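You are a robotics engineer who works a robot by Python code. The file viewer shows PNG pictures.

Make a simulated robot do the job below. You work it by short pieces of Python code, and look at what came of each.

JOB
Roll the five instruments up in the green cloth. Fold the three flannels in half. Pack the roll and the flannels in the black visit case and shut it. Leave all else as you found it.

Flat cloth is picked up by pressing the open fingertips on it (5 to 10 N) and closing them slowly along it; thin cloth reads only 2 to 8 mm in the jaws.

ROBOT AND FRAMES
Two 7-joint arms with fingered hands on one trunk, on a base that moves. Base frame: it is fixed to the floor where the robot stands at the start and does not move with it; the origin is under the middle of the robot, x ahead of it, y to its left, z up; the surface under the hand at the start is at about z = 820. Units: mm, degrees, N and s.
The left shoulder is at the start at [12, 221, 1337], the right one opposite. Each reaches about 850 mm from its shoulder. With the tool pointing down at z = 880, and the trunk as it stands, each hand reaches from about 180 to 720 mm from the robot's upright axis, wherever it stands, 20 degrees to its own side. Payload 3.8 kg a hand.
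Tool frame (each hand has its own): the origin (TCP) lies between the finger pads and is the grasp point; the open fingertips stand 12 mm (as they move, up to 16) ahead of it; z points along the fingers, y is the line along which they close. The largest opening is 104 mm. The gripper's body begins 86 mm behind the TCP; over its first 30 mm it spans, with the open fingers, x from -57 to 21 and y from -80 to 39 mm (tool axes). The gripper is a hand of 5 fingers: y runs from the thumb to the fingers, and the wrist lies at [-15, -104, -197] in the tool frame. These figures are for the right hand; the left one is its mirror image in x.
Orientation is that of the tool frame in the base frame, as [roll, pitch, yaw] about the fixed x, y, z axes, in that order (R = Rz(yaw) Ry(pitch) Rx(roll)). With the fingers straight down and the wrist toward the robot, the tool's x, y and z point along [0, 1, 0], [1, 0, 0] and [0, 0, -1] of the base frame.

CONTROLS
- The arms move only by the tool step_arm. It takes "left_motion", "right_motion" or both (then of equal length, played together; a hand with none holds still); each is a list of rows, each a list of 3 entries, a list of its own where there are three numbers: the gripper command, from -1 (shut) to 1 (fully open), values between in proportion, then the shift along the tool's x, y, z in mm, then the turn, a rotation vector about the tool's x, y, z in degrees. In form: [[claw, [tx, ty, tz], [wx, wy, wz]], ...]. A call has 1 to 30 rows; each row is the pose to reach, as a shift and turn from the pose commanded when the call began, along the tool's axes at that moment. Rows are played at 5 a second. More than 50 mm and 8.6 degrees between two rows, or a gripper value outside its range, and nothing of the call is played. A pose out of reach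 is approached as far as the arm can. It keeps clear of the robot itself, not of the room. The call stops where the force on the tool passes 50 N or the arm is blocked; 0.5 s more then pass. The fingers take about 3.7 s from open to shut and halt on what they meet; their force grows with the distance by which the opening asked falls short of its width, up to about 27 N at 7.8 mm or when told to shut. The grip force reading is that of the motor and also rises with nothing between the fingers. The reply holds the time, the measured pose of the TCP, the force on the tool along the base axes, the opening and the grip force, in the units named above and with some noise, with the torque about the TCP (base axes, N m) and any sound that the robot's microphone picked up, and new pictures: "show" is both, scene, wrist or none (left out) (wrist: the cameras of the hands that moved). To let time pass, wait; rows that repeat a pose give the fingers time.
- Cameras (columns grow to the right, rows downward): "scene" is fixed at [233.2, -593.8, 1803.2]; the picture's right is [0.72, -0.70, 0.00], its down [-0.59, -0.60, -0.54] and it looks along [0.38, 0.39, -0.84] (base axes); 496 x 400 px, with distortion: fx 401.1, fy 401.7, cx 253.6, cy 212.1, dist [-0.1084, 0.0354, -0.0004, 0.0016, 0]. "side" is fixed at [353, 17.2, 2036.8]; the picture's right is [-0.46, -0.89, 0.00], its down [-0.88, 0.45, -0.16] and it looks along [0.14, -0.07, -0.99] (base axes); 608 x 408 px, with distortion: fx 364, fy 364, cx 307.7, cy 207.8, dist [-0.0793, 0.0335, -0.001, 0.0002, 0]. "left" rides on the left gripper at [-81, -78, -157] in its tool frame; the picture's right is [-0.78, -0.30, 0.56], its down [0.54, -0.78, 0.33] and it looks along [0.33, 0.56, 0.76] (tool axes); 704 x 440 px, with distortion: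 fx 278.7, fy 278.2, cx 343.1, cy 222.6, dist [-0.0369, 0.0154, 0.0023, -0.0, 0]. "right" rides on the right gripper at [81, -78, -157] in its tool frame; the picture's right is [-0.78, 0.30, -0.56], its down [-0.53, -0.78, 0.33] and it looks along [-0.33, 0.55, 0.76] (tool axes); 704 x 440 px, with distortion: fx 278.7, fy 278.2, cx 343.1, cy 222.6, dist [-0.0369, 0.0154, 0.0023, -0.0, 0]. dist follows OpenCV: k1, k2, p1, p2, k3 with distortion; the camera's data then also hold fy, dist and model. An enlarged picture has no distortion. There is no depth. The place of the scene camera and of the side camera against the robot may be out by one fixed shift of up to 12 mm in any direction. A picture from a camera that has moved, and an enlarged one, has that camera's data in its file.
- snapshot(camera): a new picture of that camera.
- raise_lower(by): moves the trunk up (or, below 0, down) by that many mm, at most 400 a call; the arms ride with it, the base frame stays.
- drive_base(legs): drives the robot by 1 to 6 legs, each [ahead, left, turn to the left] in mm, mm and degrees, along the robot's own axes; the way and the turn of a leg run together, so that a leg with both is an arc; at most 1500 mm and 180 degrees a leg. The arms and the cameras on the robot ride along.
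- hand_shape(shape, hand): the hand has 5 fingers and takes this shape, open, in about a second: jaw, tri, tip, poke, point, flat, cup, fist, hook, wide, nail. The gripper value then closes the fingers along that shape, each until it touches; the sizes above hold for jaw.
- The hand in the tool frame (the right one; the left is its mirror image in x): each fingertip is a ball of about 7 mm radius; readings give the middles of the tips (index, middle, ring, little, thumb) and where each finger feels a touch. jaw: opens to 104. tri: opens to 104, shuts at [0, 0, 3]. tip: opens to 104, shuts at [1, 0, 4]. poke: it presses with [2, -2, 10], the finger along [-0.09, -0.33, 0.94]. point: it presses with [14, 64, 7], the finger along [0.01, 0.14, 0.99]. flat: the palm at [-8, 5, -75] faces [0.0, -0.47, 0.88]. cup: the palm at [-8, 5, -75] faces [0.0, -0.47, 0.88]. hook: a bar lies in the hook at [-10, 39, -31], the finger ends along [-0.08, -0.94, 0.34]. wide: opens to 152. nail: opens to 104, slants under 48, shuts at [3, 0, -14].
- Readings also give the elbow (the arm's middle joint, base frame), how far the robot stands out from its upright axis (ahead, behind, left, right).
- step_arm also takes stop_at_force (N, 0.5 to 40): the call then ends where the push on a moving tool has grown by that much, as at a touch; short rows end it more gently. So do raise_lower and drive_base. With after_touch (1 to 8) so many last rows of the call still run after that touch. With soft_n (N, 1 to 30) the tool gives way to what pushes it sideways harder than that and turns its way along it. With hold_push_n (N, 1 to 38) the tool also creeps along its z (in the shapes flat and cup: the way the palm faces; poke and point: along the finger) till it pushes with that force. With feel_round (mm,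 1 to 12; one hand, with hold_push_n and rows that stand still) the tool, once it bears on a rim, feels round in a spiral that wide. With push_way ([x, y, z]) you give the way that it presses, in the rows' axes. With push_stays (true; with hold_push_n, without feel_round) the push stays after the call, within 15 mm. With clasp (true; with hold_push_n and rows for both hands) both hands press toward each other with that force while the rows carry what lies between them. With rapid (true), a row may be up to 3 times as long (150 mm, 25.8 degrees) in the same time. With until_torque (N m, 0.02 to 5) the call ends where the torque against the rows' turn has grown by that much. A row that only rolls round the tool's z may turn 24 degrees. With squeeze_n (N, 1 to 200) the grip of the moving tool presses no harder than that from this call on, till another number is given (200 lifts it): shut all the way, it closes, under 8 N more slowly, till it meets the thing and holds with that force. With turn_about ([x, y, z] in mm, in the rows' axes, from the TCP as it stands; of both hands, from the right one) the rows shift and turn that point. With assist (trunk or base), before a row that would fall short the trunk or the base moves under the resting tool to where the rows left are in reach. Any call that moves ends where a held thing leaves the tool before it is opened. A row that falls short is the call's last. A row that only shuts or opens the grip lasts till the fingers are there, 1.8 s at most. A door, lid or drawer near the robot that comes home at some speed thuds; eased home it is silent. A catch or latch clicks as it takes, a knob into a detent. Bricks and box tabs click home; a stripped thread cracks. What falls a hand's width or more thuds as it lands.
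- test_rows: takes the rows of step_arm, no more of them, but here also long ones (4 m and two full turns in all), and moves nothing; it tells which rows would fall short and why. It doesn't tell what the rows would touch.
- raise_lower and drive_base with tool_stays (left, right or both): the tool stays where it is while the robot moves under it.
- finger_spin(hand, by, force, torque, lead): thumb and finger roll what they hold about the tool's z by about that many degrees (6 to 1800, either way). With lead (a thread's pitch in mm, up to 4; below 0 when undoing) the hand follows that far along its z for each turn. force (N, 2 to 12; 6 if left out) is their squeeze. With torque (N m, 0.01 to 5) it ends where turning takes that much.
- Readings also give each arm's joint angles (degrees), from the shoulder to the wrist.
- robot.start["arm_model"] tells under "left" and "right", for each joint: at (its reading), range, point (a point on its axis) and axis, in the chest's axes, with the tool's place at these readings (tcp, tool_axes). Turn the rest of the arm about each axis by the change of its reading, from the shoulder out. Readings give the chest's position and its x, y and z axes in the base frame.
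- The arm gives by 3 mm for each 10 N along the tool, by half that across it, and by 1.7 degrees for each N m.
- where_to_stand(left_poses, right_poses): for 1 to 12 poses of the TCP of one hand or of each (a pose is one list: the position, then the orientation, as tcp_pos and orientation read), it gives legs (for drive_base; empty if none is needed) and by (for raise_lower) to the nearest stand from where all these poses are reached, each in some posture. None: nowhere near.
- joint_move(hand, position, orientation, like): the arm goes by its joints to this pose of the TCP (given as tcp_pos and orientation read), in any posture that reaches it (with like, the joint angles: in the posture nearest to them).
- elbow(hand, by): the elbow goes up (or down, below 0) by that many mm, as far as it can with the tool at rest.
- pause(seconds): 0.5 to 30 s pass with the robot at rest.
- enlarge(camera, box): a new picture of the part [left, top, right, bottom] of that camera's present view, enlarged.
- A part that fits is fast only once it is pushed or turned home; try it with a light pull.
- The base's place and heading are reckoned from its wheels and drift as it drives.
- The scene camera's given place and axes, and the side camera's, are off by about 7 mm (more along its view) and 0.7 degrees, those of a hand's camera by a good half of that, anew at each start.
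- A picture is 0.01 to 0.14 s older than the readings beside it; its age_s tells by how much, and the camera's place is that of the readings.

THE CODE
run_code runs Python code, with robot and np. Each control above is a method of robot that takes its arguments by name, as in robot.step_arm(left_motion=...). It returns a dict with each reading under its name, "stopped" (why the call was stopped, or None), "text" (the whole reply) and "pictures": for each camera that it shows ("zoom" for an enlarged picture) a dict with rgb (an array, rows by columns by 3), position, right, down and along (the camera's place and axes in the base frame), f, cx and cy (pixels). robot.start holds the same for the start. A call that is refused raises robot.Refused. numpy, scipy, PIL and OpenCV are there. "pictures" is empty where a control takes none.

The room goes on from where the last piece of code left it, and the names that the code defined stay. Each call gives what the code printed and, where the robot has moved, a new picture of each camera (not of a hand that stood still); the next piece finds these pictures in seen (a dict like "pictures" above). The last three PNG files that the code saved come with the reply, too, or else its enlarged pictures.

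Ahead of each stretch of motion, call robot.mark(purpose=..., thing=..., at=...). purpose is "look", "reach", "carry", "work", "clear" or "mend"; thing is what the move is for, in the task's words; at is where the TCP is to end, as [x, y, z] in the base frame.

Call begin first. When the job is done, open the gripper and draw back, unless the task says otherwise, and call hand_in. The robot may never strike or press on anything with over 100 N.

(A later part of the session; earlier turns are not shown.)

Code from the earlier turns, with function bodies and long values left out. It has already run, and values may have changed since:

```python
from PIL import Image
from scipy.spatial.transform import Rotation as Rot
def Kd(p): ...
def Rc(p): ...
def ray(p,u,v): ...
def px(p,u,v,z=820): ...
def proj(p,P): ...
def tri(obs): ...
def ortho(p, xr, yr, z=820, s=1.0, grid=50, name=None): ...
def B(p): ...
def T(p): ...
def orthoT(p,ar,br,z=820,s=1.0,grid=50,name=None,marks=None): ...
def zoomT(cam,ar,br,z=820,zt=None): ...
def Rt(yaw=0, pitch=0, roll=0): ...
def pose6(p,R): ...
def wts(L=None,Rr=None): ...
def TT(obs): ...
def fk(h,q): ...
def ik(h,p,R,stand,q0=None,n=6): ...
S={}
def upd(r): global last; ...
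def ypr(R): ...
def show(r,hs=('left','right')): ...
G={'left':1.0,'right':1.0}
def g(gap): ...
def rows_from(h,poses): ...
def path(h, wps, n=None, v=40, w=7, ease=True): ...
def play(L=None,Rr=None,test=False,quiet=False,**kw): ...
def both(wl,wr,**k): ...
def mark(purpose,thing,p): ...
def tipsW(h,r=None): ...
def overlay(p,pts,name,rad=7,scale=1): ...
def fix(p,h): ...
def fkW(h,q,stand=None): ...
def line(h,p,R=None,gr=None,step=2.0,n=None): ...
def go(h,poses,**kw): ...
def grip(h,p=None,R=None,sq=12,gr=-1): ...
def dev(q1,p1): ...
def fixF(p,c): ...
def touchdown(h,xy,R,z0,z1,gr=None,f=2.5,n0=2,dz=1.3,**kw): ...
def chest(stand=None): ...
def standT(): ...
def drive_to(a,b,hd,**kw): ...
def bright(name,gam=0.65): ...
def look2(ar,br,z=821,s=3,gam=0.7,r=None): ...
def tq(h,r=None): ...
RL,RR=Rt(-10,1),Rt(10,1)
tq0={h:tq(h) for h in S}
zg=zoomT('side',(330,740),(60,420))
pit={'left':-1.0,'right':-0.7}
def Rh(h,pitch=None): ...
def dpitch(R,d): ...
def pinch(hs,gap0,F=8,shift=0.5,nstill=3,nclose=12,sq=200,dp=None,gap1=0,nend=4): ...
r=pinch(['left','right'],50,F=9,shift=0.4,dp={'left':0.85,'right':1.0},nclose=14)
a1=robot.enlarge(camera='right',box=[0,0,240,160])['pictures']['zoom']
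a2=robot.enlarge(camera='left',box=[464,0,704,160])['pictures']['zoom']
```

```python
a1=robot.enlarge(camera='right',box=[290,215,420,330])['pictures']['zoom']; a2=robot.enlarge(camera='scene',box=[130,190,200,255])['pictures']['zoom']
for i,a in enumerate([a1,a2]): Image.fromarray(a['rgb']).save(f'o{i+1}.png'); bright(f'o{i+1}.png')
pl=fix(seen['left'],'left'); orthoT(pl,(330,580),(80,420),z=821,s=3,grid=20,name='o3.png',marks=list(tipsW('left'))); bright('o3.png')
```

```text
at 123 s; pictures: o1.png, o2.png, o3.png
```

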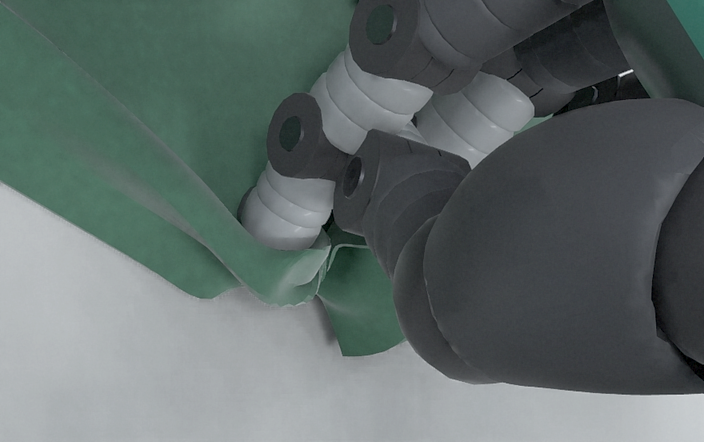

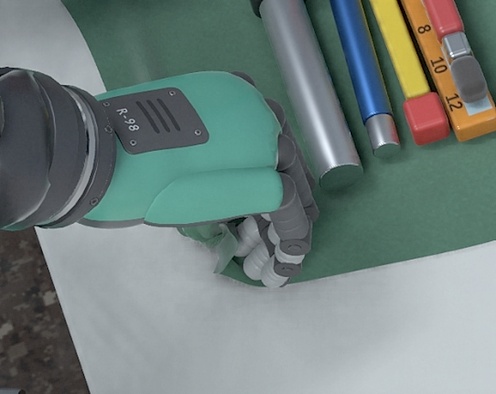

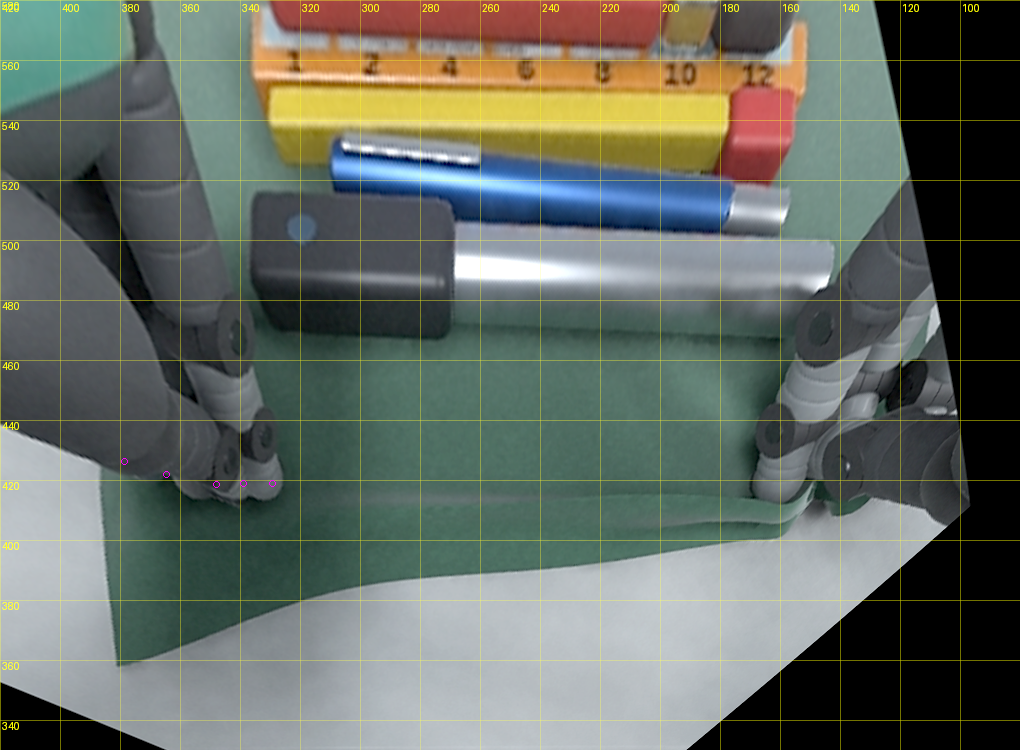

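```python
mark('work','green cloth, near edge',[415,150,872])
pr_=S['right'][0].copy()
L,Rr=both([([417,338,848],Rt(-10,0),g(6)),([405,338,866],Rt(-10,8),g(34)),([392,336,868],Rt(-10,15),g(52))],[(pr_+[0,0,14],None,-1),([415,150,872],Rt(10,5),-1)],v=6)
r=play(L,Rr,show='wrist')
a2=robot.enlarge(camera='scene',box=[110,140,240,260])['pictures']['zoom']
```

```text
t 124.5 stopped stopped in row 1 (right hand): the held thing left the tool; the commanded pose is now the measured one
  left [418.  336.9 830.4] ypr [-9.7  0.4 -0.2] F [-0.3 -0.   1. ] gap 0.0 gf 26.7 elb [129. 640. 994.] q [ 11.  42. -46. 130.   6. -75.  50.]
  right [410.1 156.3 827.9] ypr [10.1  0.3 -0.2] F [-0.2  0.3  1.5] gap 0.0 gf 26.9 elb [ 181. -180. 1026.] q [ 26.  48. -64. 130.   7. -76.  64.]
  | left joints allow a turn about the tool's z of: [240.0, -80.0]
  | right joints allow a turn about the tool's z of: [70.0, -250.0]
  | stopped in row 1 (right hand): the held thing left the tool; the commanded pose is now the measured one
at 125 s; pictures: scene, side, 181_zoom.png
```

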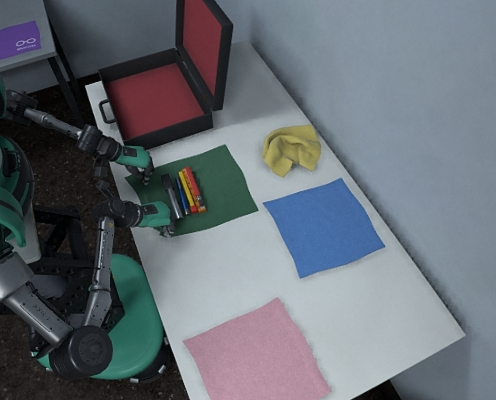

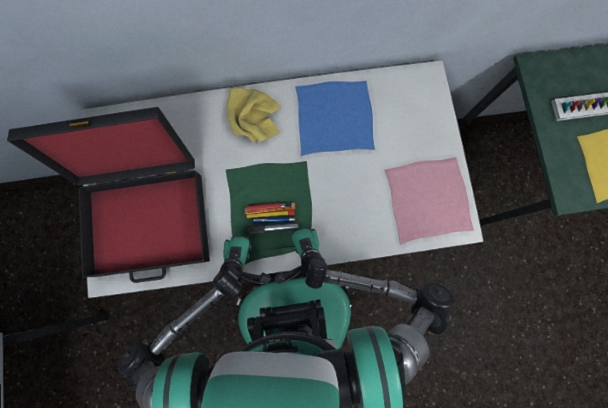

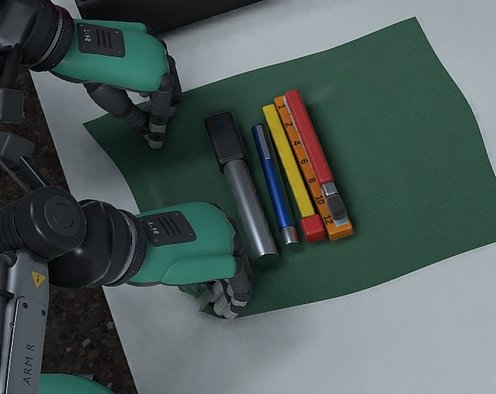

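```python
print(last['right_fingertips'])
G['left']=-1;G['right']=-1
pr_=S['right'][0].copy()
L,Rr=both([([417,338,848],Rt(-10,0),g(6)),([405,338,866],Rt(-10,8),g(34)),([392,336,868],Rt(-10,15),g(52))],[(pr_+[0,0,14],None,-1),([415,150,870],Rt(10,5),-1)],v=6)
r=play(L,Rr,show='wrist'); print(r['right_fingertips'])
a2=robot.enlarge(camera='scene',box=[110,140,240,260])['pictures']['zoom']
```

```text
[[6.1, -1.8, 0.1], [-11.6, 2.1, 1.4], [-26.8, 0.7, 0.0], [-43.4, 4.2, -12.0], [0.2, 15.0, -7.6]]
t 130.2 stopped None
  left [392.5 336.4 867.6] ypr [-10.2  15.    0. ] F [-0.7  0.8  0. ] gap 49.3 gf 0.0 elb [  87.  666. 1012.] q [  0.  49. -47. 141. -16. -68.  59.]
  right [414.3 150.3 869.5] ypr [10.1  4.8  0.1] F [0.  0.2 0.1] gap 0.0 gf 27.0 elb [ 178. -193. 1038.] q [ 26.  51. -61. 137.   6. -77.  64.]
  | left joints allow a turn about the tool's z of: [310.0, -80.0]
  | right joints allow a turn about the tool's z of: [50.0, -250.0]
[[6.1, -1.8, 0.1], [-11.0, 2.8, 0.7], [-27.2, 3.3, 0.4], [-42.2, 4.9, -12.6], [0.5, 16.7, -8.1]]
at 130 s; pictures: scene, right, left, side, 184_zoom.png
```

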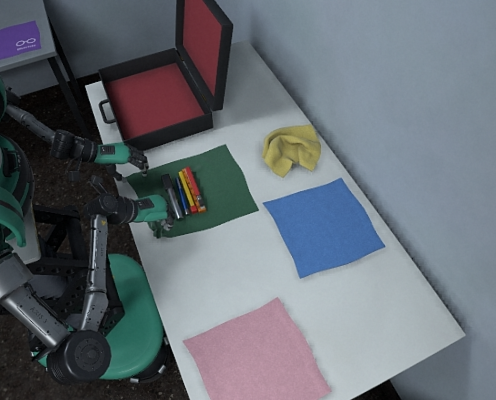

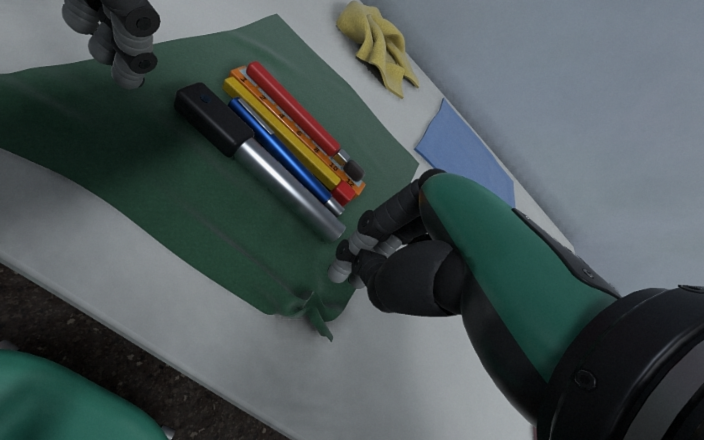

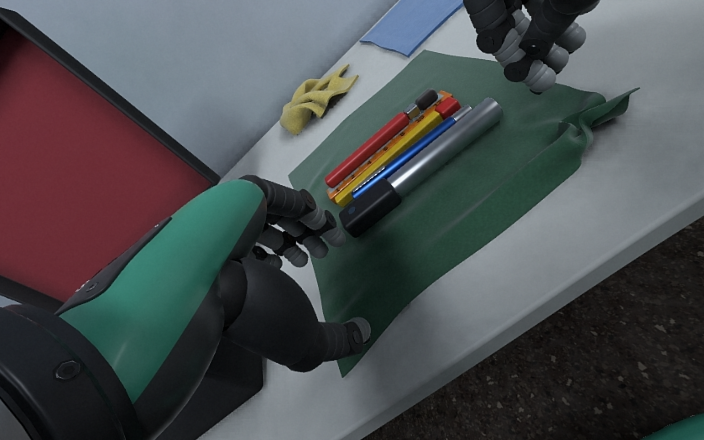

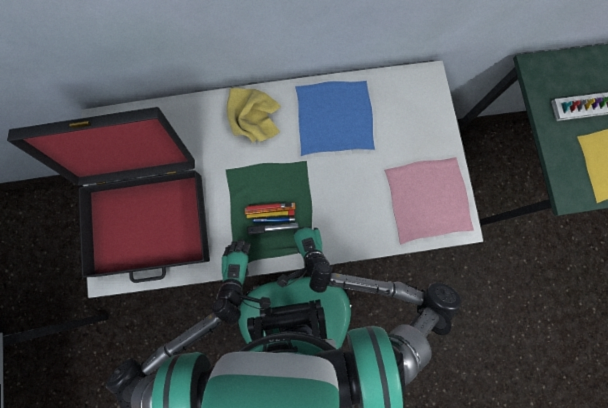

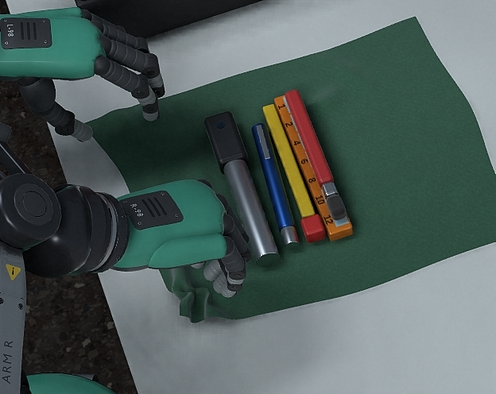

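```python
a1=fix(robot.enlarge(camera='right',box=[240,260,380,360])['pictures']['zoom'],'right'); a2=fix(robot.enlarge(camera='left',box=[520,65,660,175])['pictures']['zoom'],'left'); a3=fixF(robot.enlarge(camera='scene',box=[135,205,190,255])['pictures']['zoom'],'scene')
for i,a in enumerate([a1,a2,a3]): Image.fromarray(a['rgb']).save(f'o{i+1}.png'); bright(f'o{i+1}.png',0.55)
```

```text
at 130 s; pictures: o1.png, o2.png, o3.png
```

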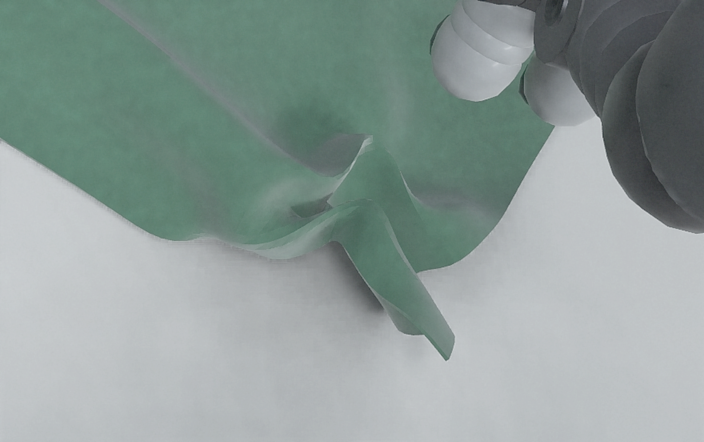

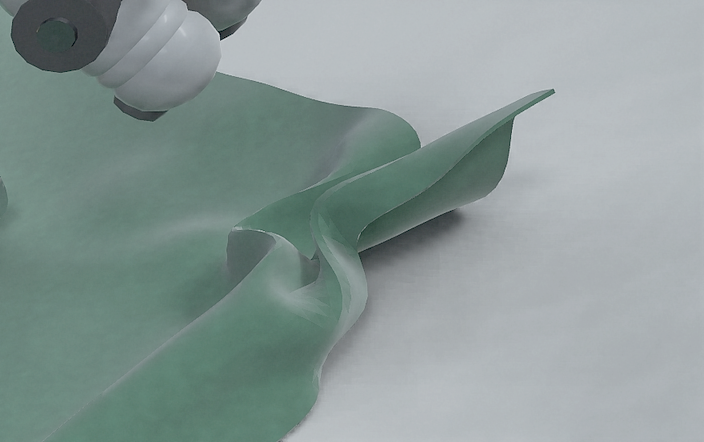

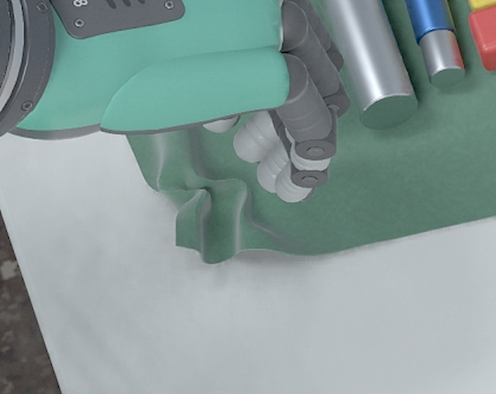

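```python
print('corner tip',TT([(a1,447,360),(a2,553,91)]),TT([(a2,553,91),(a3,176,246)]))
print('pleat2 peak',TT([(a1,372,137),(a2,232,229)]))
print('pleat1 peak',TT([(a1,372,201),(a2,320,198)]))
print('valley end',TT([(a1,402,331),(a2,495,192)]))
look2((330,580),(80,420),gam=0.55)
```

```text
corner tip (array([386., 121., 838.]), [14.0, 22.0]) (array([383., 126., 841.]), [14.4, 4.3])
pleat2 peak (array([418., 146., 822.]), [12.1, 15.5])
pleat1 peak (array([402., 144., 832.]), [10.8, 14.5])
valley end (array([396., 119., 813.]), [13.3, 20.0])
at 130 s; pictures: o1.png, o2.png
```

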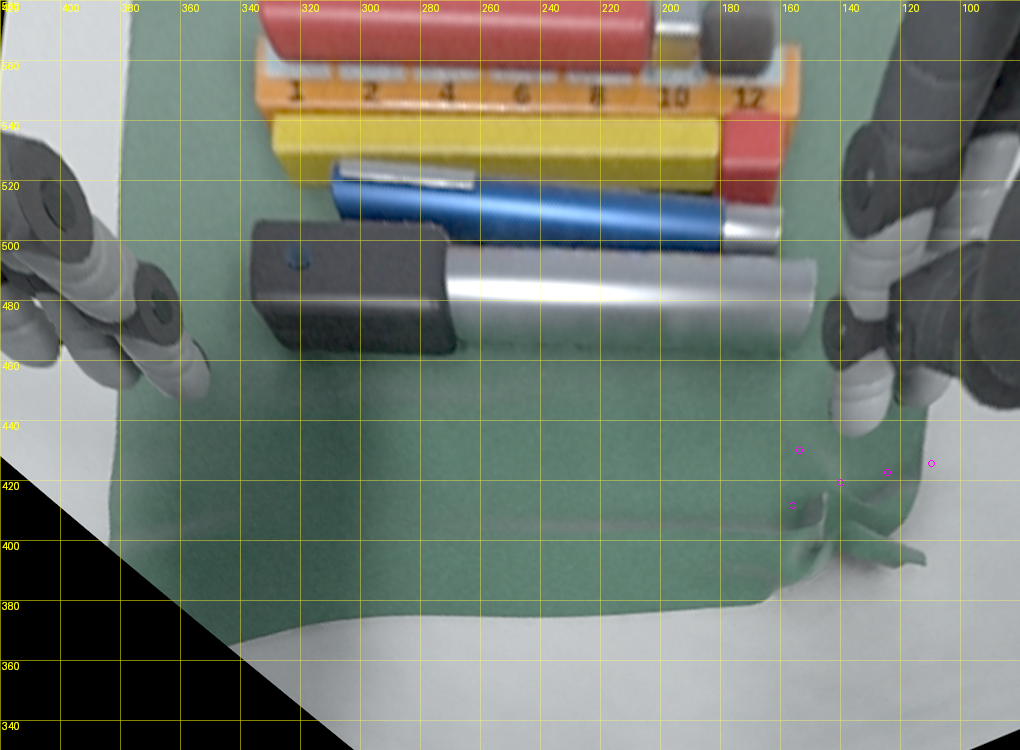

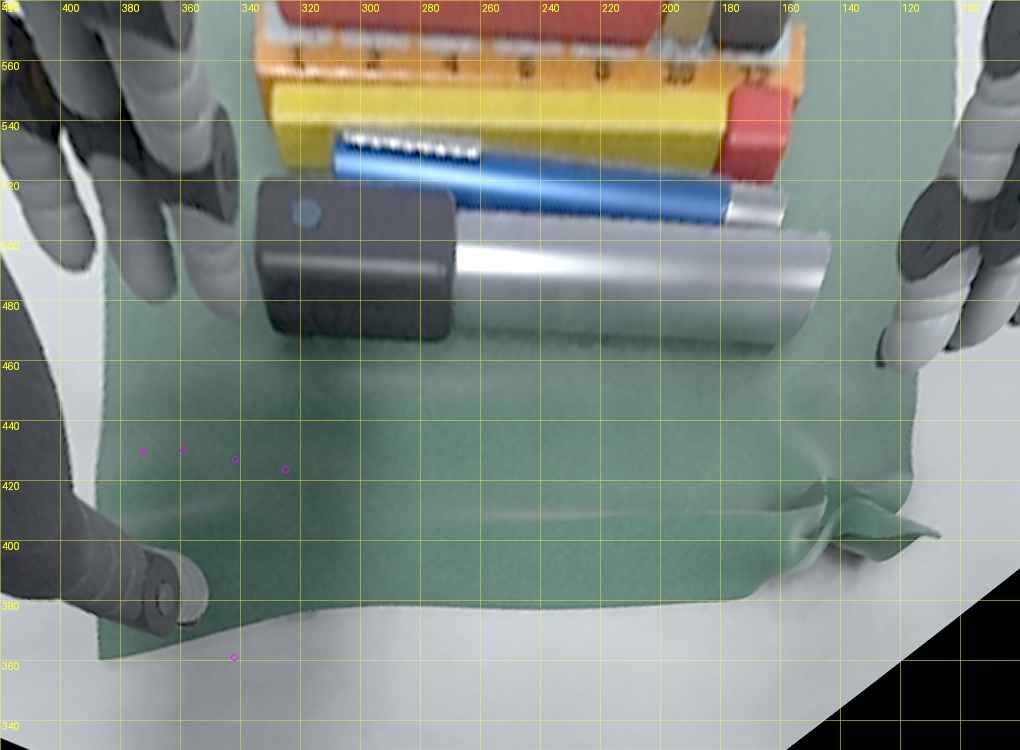

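```python
mark('mend','green cloth, near edge',[402,134,833])
RL,RR=Rt(-10,0.8),Rt(10,0.3)
L,Rr=both([([396,345,852],Rt(-10,4),g(64)),([398,347,836],RL,g(66))],[([406,140,868],Rt(10,2),g(30)),([402,134,852],RR,g(40)),([402,134,833.5],RR,g(40))],v=5)
r=play(L,Rr,show='wrist',squeeze_n=10)
look2((330,520),(80,420),gam=0.55)
```

```text
t 133.1 stopped None
  left [397.8 346.8 837. ] ypr [-9.9  0.8  0.2] F [-0.1 -0.   0.2] gap 65.9 gf 0.0 elb [ 117.  655. 1005.] q [  8.  46. -46. 135.   4. -75.  52.]
  right [403.5 134.2 834.3] ypr [10.  1.  0.] F [-0.3 -0.1  0.5] gap 39.2 gf 0.0 elb [ 166. -200. 1042.] q [ 23.  53. -61. 134.   7. -73.  64.]
  | left joints allow a turn about the tool's z of: [250.0, -70.0]
  | right joints allow a turn about the tool's z of: [70.0, -250.0]
at 133 s; pictures: scene, right, left, side, o1.png, o2.png
```

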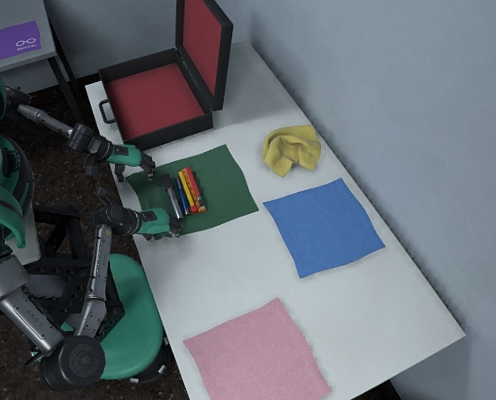

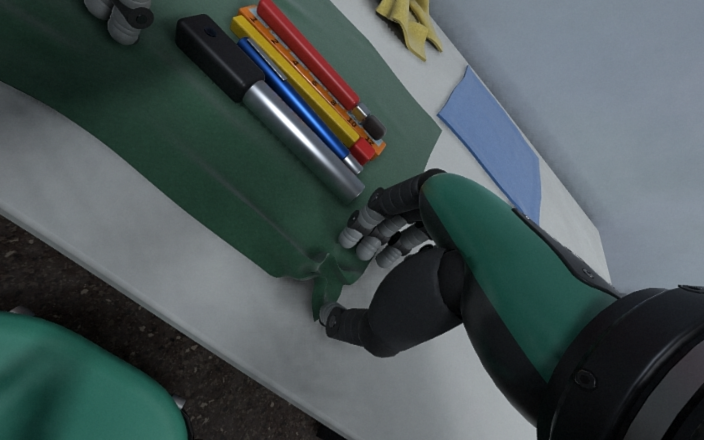

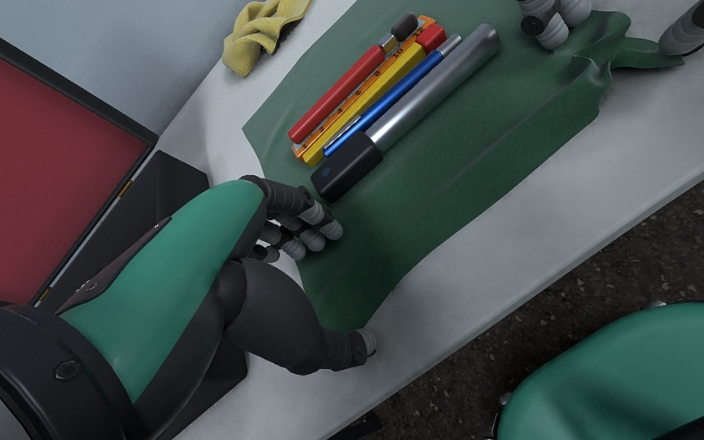

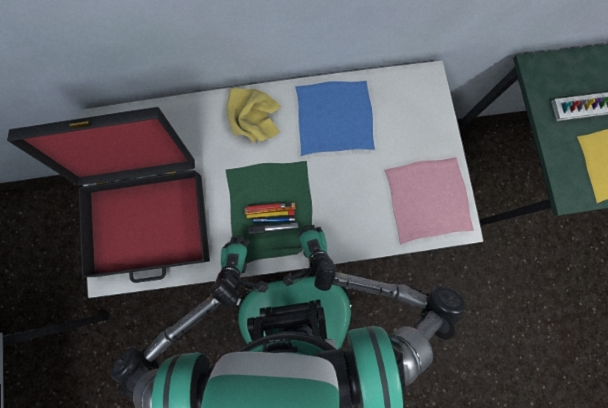

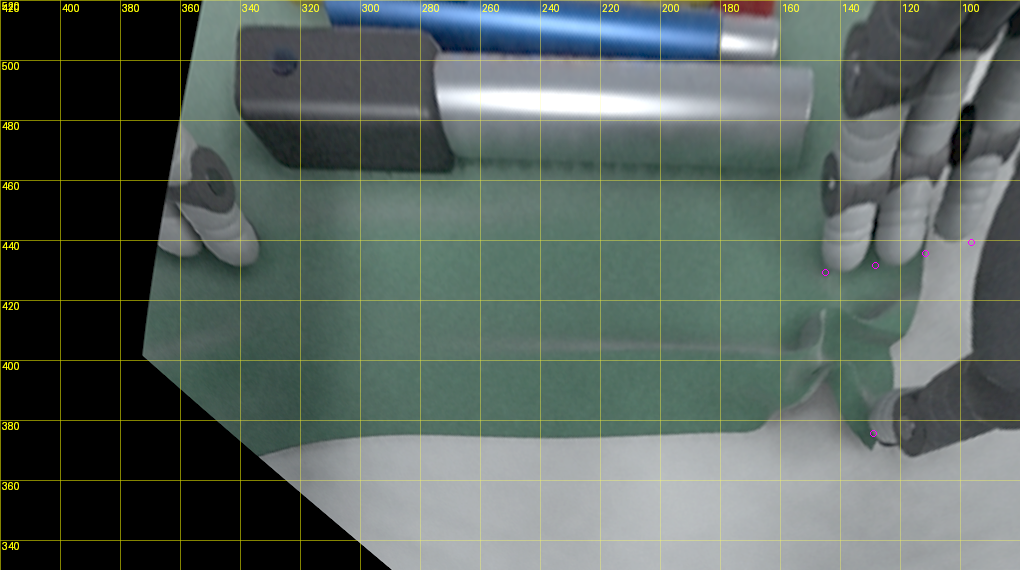

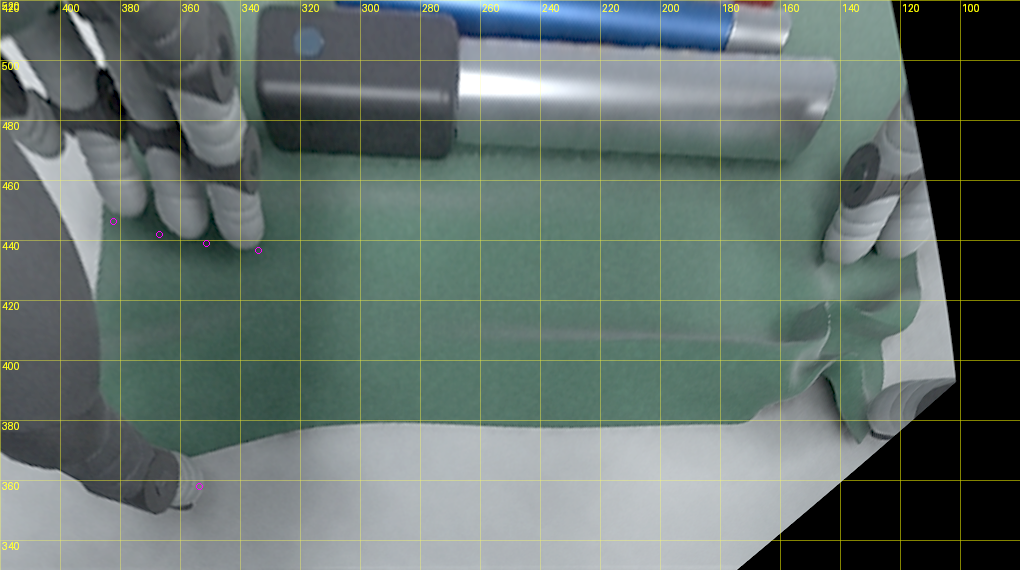

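```python
def close_rows(h,gap0,gap1,n,shift=0.3,dp=0,nstill=4,nend=2):
    p,R=S[h]; y=R[:,1].copy(); y[2]=0; y/=np.linalg.norm(y); R=dpitch(R,dp)
    rows=[(p,R,g(gap0))]*nstill
    for k in range(1,n+1):
        c=(gap0-gap1)*k/n; rows.append((p+y*shift*c,R,g(gap0-c)))
    return rows+[rows[-1]]*nend
tq0={h:tq(h) for h in S}
r=play(close_rows('left',66,22,10,dp=0.0,nstill=5),close_rows('right',40,16,10,dp=-0.3,nstill=5),hold_push_n=7,squeeze_n=10,show='wrist')
print({h:(tq(h)-tq0[h],r[h+'_fingertips']) for h in S})
def cross(gam=0.55):
    for i,(h,o) in enumerate((('right','left'),('left','right'))):
        p=robot.snapshot(camera=h)['pictures'][h]; u,v=proj(p,B(S[o][0]))[0]
        u=np.clip(u,100,604); v=np.clip(v,65,375)
        a=robot.enlarge(camera=h,box=[int(u-100),int(v-65),int(u+100),int(v+65)])['pictures']['zoom']; Image.fromarray(a['rgb']).save(f'o{i+1}.png'); bright(f'o{i+1}.png',gam)
def own(gam=0.55,name='o3.png'):
    ims=[robot.enlarge(camera=h,box=[260,200,430,360])['pictures']['zoom']['rgb'] for h in ('left','right')]
    Image.fromarray(np.hstack(ims)).save(name); bright(name,gam)
cross(); own()
```

```text
t 137.0 stopped None
  left [411.4 344.  829.6] ypr [-9.8  1.1  0.1] F [0.5 0.1 8.5] gap 18.5 gf 1.2 elb [ 123.  648. 1000.] q [  9.  44. -46. 132.   5. -74.  51.]
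  right [410.8 134.8 830.1] ypr [10.   0.6 -0.1] F [0.2 0.4 8.9] gap 12.5 gf 1.2 elb [ 169. -197. 1039.] q [ 24.  52. -61. 132.   8. -73.  63.]
  | left_touch: [-, -, -, -, [-3.8, -14.9, 10.3]]
  | left joints allow a turn about the tool's z of: [240.0, -80.0]
  | right joints allow a turn about the tool's z of: [80.0, -240.0]
{'left': (array([-0.15 , -0.044,  0.029]), [[-6.7, 12.9, 3.7], [11.3, 15.0, 3.0], [27.3, 9.9, -0.3], [42.5, 12.6, -11.6], [0.3, -10.6, 1.3]]), 'right': (array([-0.091, -0.066,  0.02 ]), [[5.9, 10.1, 2.7], [-10.7, 13.1, 3.4], [-27.4, 8.3, -0.2], [-41.4, 9.9, -11.8], [0.6, -8.0, 0.7]])}
at 137 s; pictures: scene, right, left, side, o1.png, o2.png, o3.png
```

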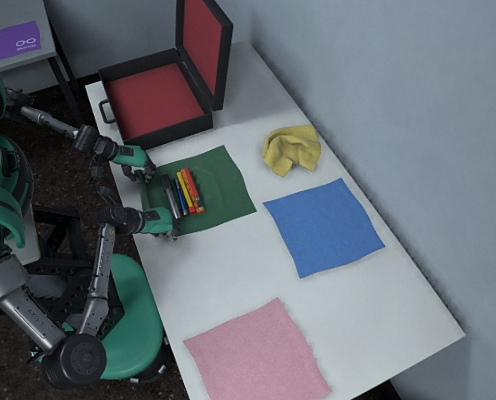

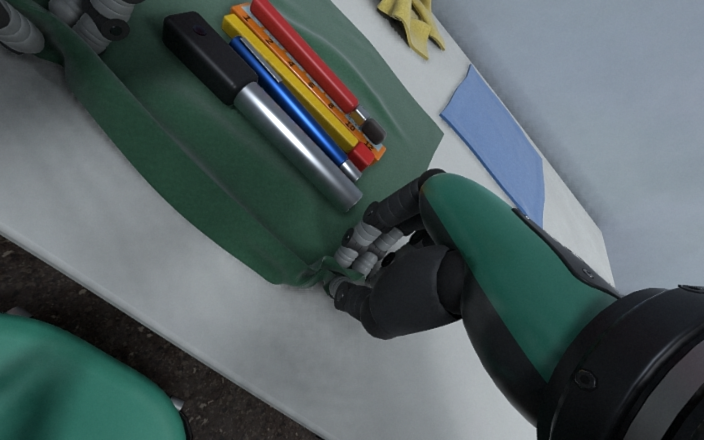

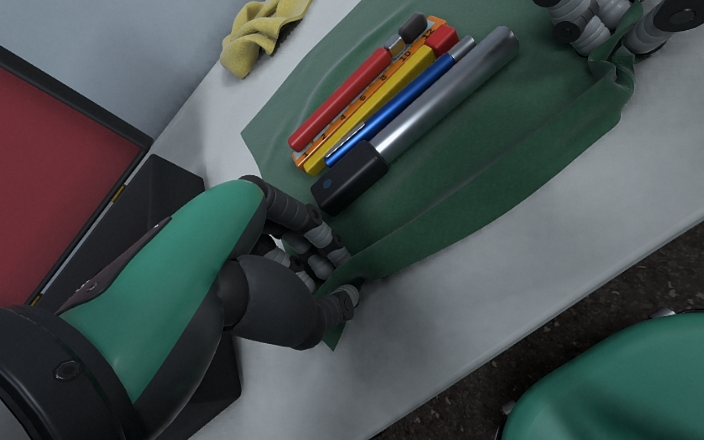

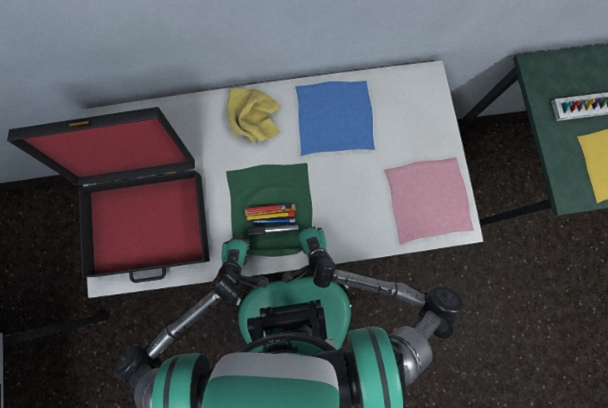

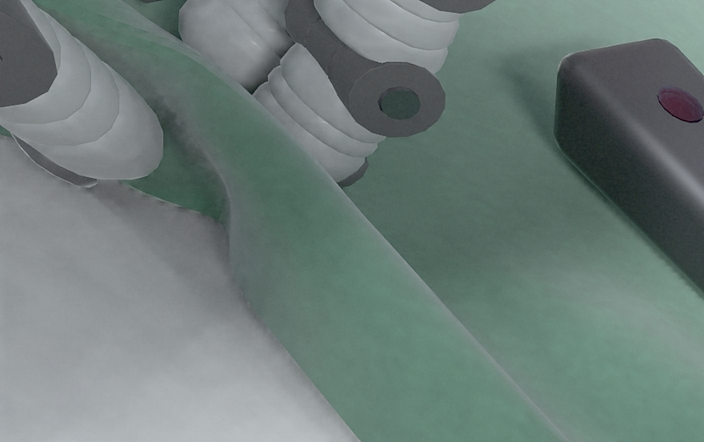

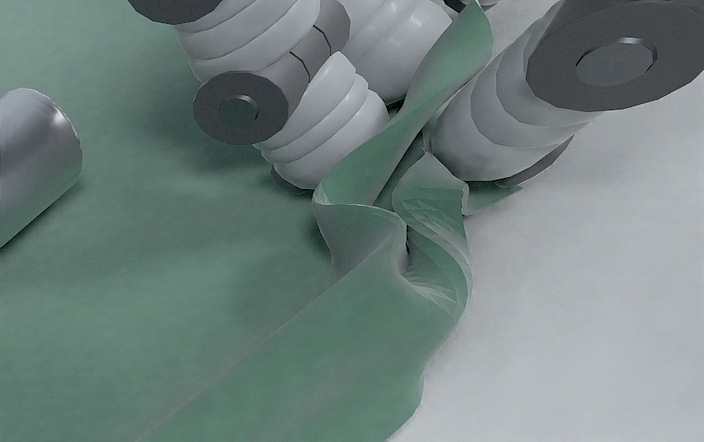

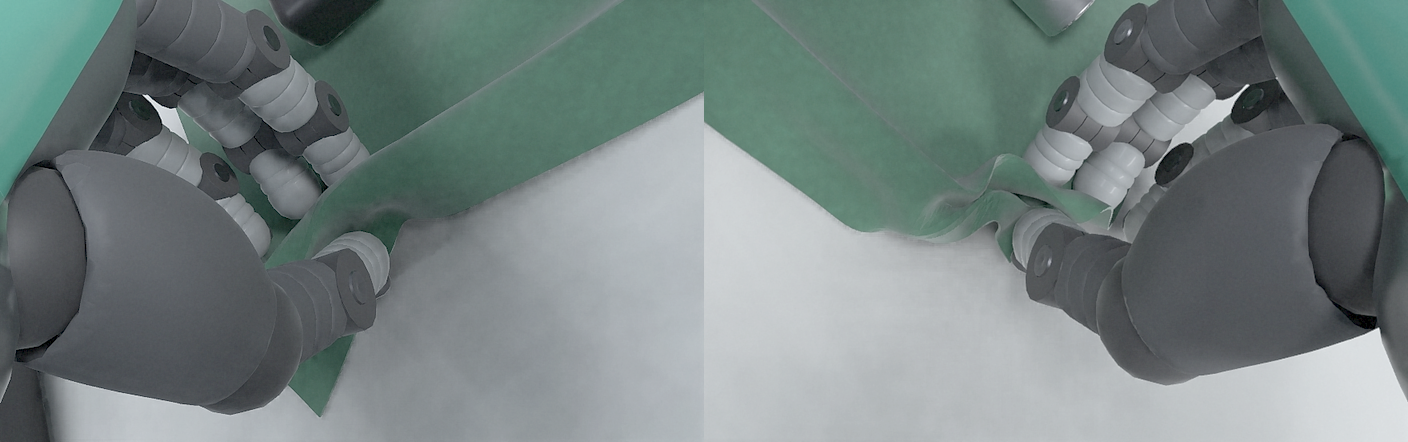

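```python
pl_,pr_=S['left'][0].copy(),S['right'][0].copy()
L=[(pl_+[0,0,1.5],S['left'][1],g(10)),(pl_+[0,0,2.5],S['left'][1],-1)]+[(pl_+[0,0,2.5],S['left'][1],-1)]*3
Rr=[(pr_+[0,0,1.5],S['right'][1],g(6)),(pr_+[0,0,2.5],S['right'][1],-1)]+[(pr_+[0,0,2.5],S['right'][1],-1)]*3
r=play(L,Rr,squeeze_n=10); print(r['left_fingertips'],r['right_fingertips'])
mark('work','green cloth, near edge',[415,138,860])
L,Rr=both([(pl_+[3,0,28],None,-1)],[(pr_+[3,0,28],None,-1)],v=8)
r=play(L,Rr,show='wrist'); print(r['left_fingertips'],r['right_fingertips'])
cross()
```

```text
t 138.8 stopped None
  left [411.1 344.  829.3] ypr [-9.8  0.9  0.2] F [0.5 0.4 3.7] gap 10.9 gf 9.5 elb [ 123.  648. 1000.] q [  9.  44. -46. 132.   5. -74.  51.]
  right [410.4 134.8 830.2] ypr [10.   0.5 -0.1] F [-0.  -0.2  4.3] gap 8.0 gf 10.0 elb [ 169. -197. 1039.] q [ 24.  52. -61. 132.   8. -73.  63.]
  | left joints allow a turn about the tool's z of: [240.0, -80.0]
  | right joints allow a turn about the tool's z of: [80.0, -240.0]
[[-5.7, 9.0, 2.1], [10.9, 9.7, 3.7], [28.7, 6.7, 0.3], [43.1, 10.3, -12.3], [-1.9, -4.2, 0.8]] [[5.4, 9.0, 2.9], [-10.8, 9.2, 3.0], [-27.6, 5.9, -0.7], [-41.9, 7.2, -12.1], [0.4, -6.1, 0.7]]
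t 140.6 stopped None
  left [414.5 344.5 856.5] ypr [-9.8  0.8  0.2] F [ 0.1 -0.3 -0.7] gap 2.9 gf 9.8 elb [ 131.  648. 1002.] q [ 11.  44. -44. 135.   8. -78.  49.]
  right [413.7 134.9 856.7] ypr [10.   0.3 -0.1] F [-0.3  0.2 -0.1] gap 7.7 gf 9.7 elb [ 176. -197. 1044.] q [ 26.  52. -59. 135.  12. -77.  62.]
  | left joints allow a turn about the tool's z of: [240.0, -70.0]
  | right joints allow a turn about the tool's z of: [50.0, -240.0]
[[-6.0, 8.0, 3.7], [11.1, 6.7, 2.5], [27.4, 2.0, 1.0], [42.9, 5.0, -12.3], [-0.2, -4.1, 1.4]] [[7.1, 8.9, 2.8], [-10.8, 9.2, 3.0], [-27.1, 5.1, 0.1], [-41.9, 7.2, -12.1], [0.4, -6.1, 0.7]]
at 141 s; pictures: scene, right, left, side, o1.png, o2.png
```

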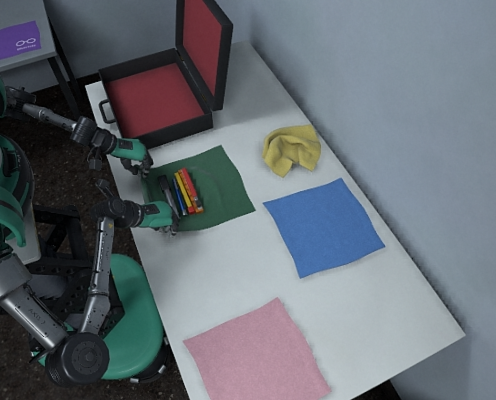

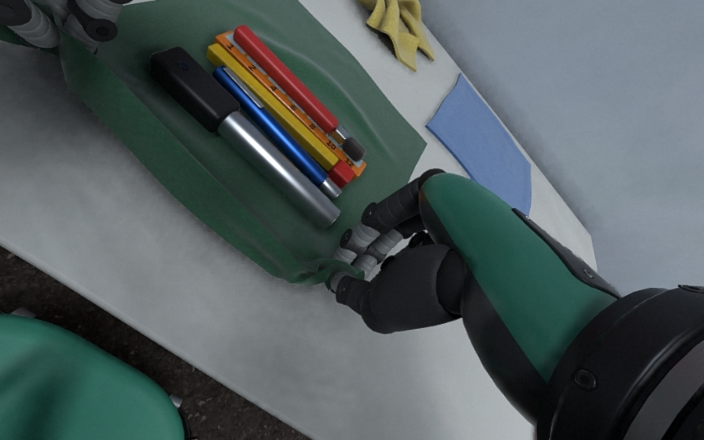

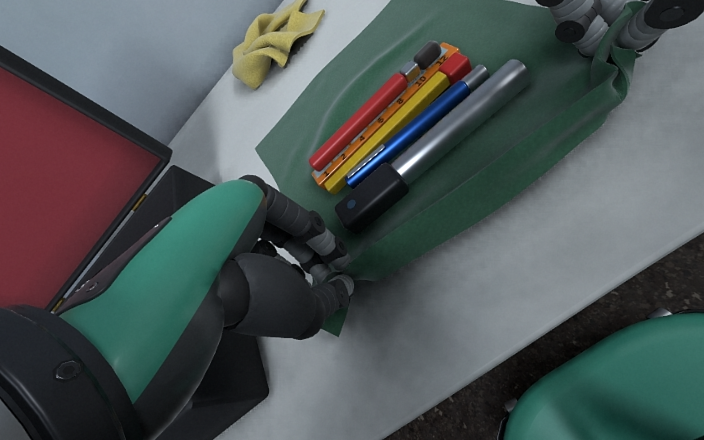

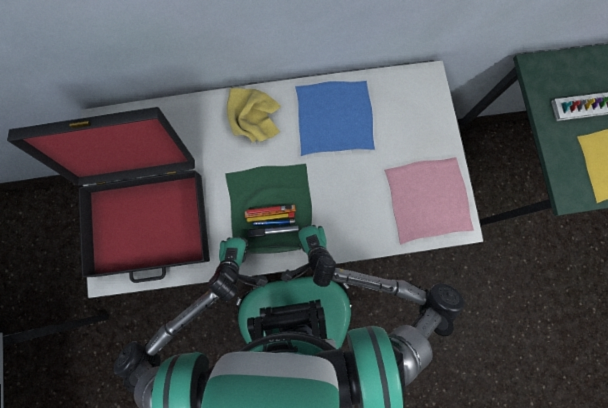

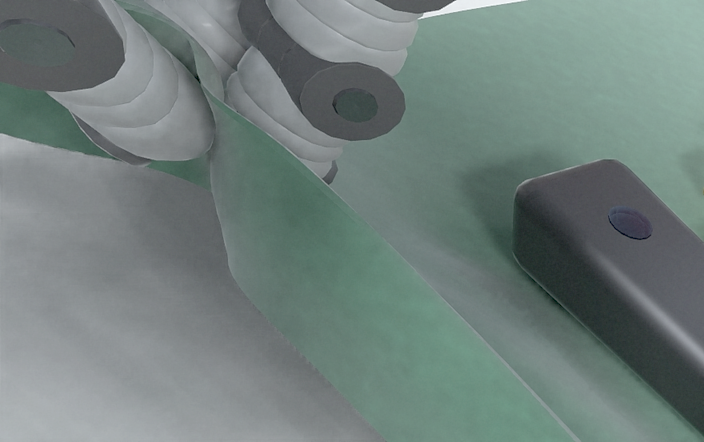

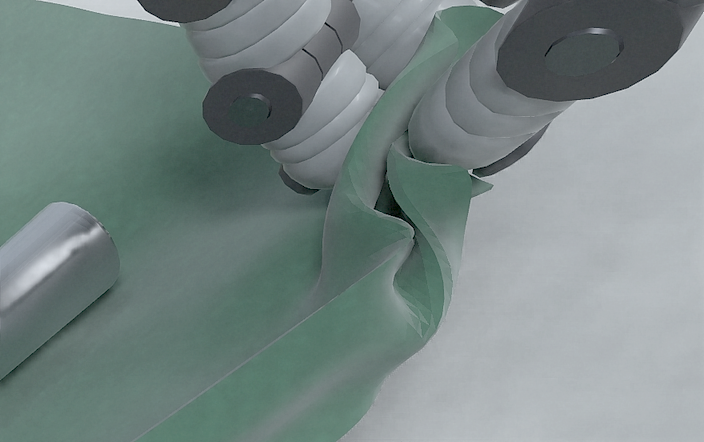

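```python
mark('work','green cloth, rolling over the instruments',[540,132,878])
def sym(a,z,bl,br,yaw,pitch,gr=-1): return ([a,bl,z],Rt(-yaw,pitch),gr),([a,br,z],Rt(yaw,pitch),gr)
W=[sym(432,888,346,133,10,-6),sym(475,905,347,131,10,-18),sym(518,895,348,130,10,-28),sym(540,878,348,130,10,-33)]
L,Rr=both([w[0] for w in W],[w[1] for w in W],v=14,w=4)
if play(L,Rr,test=True):
    r=play(L,Rr,show='wrist')
    cross()
    z=zoomT('scene',(420,700),(90,410),zt=880); Image.fromarray(z['rgb']).save('o3.png'); bright('o3.png')
```

```text
TEST 14 every row is in reach
t 143.9 stopped None
  left [539.7 348.2 877.2] ypr [-10.2 -32.9  -0.2] F [ 0.6 -0.5 -0.3] gap 2.7 gf 9.6 elb [ 292.  537. 1031.] q [  47.   19.  -41.   83.   39. -102.   26.]
  right [540.  130.2 878.3] ypr [ 10.  -32.9   0.1] F [-0.7  1.   0.5] gap 7.3 gf 9.7 elb [ 307.  -87. 1060.] q [ 54.  26. -53.  84.  50. -97.  33.]
  | left joints allow a turn about the tool's z of: [90.0, -100.0]
  | right joints allow a turn about the tool's z of: [100.0, -90.0]
at 144 s; pictures: scene, right, left, side, o1.png, o2.png, o3.png
```

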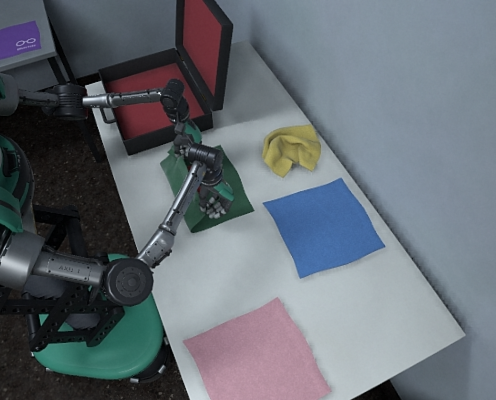

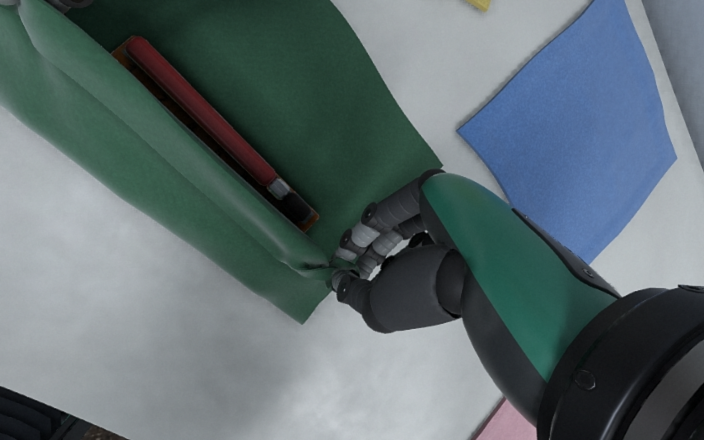

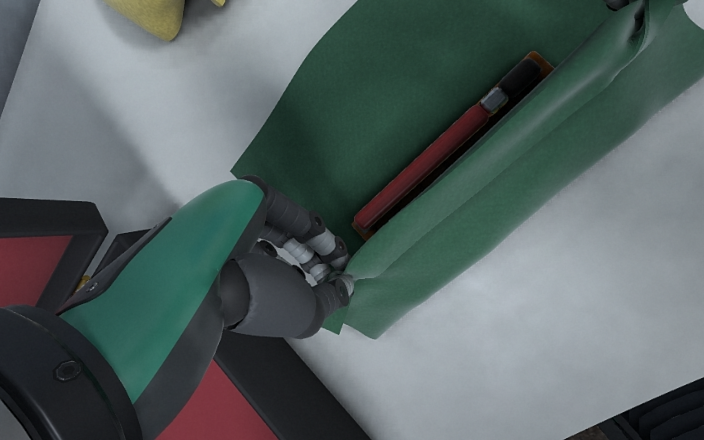

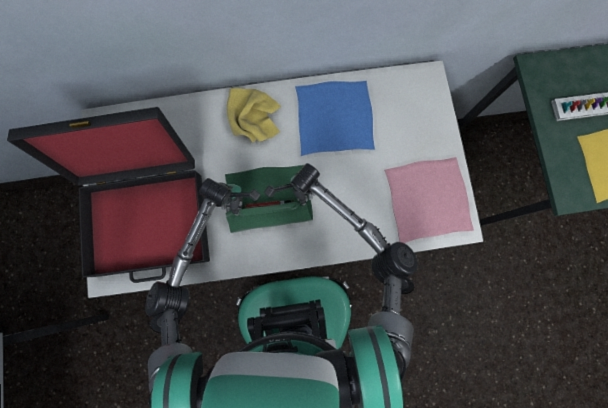

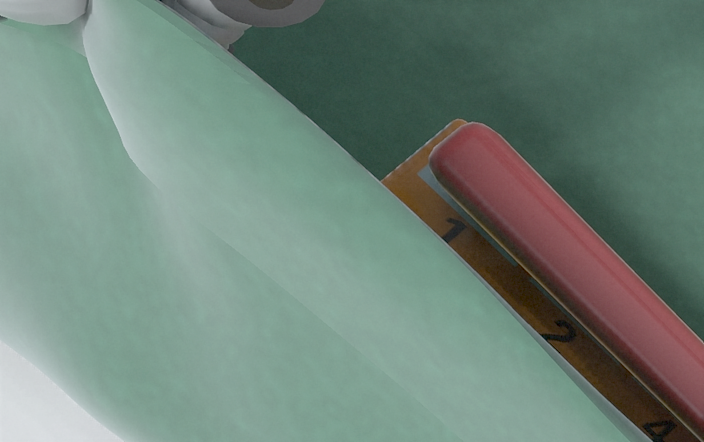

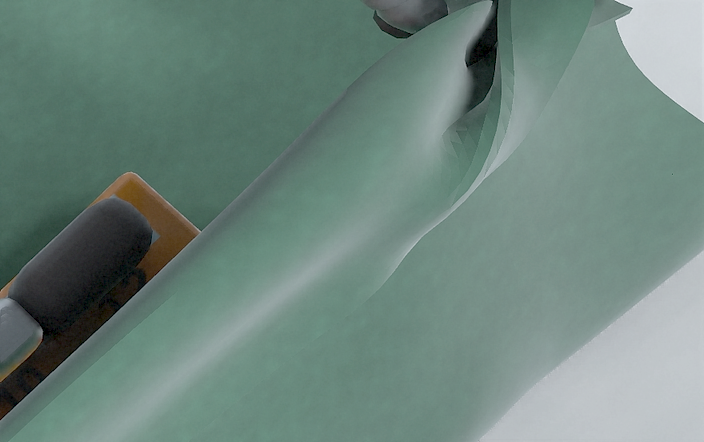

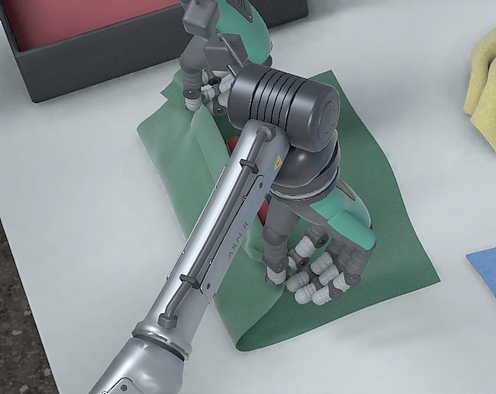

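```python
def top(ar,br,z=821,s=2.5,name='o3.png',gam=0.7,grid=20,zt=None,cam='side'):
    zg=zoomT(cam,ar,br,zt=zt); orthoT(fixF(zg,cam),ar,br,z=z,s=s,grid=grid,name=name); bright(name,gam)
look2((430,720),(80,420),z=835,gam=0.6); top((430,720),(60,420),z=835)
```

```text
at 144 s; pictures: o1.png, o2.png, o3.png
```

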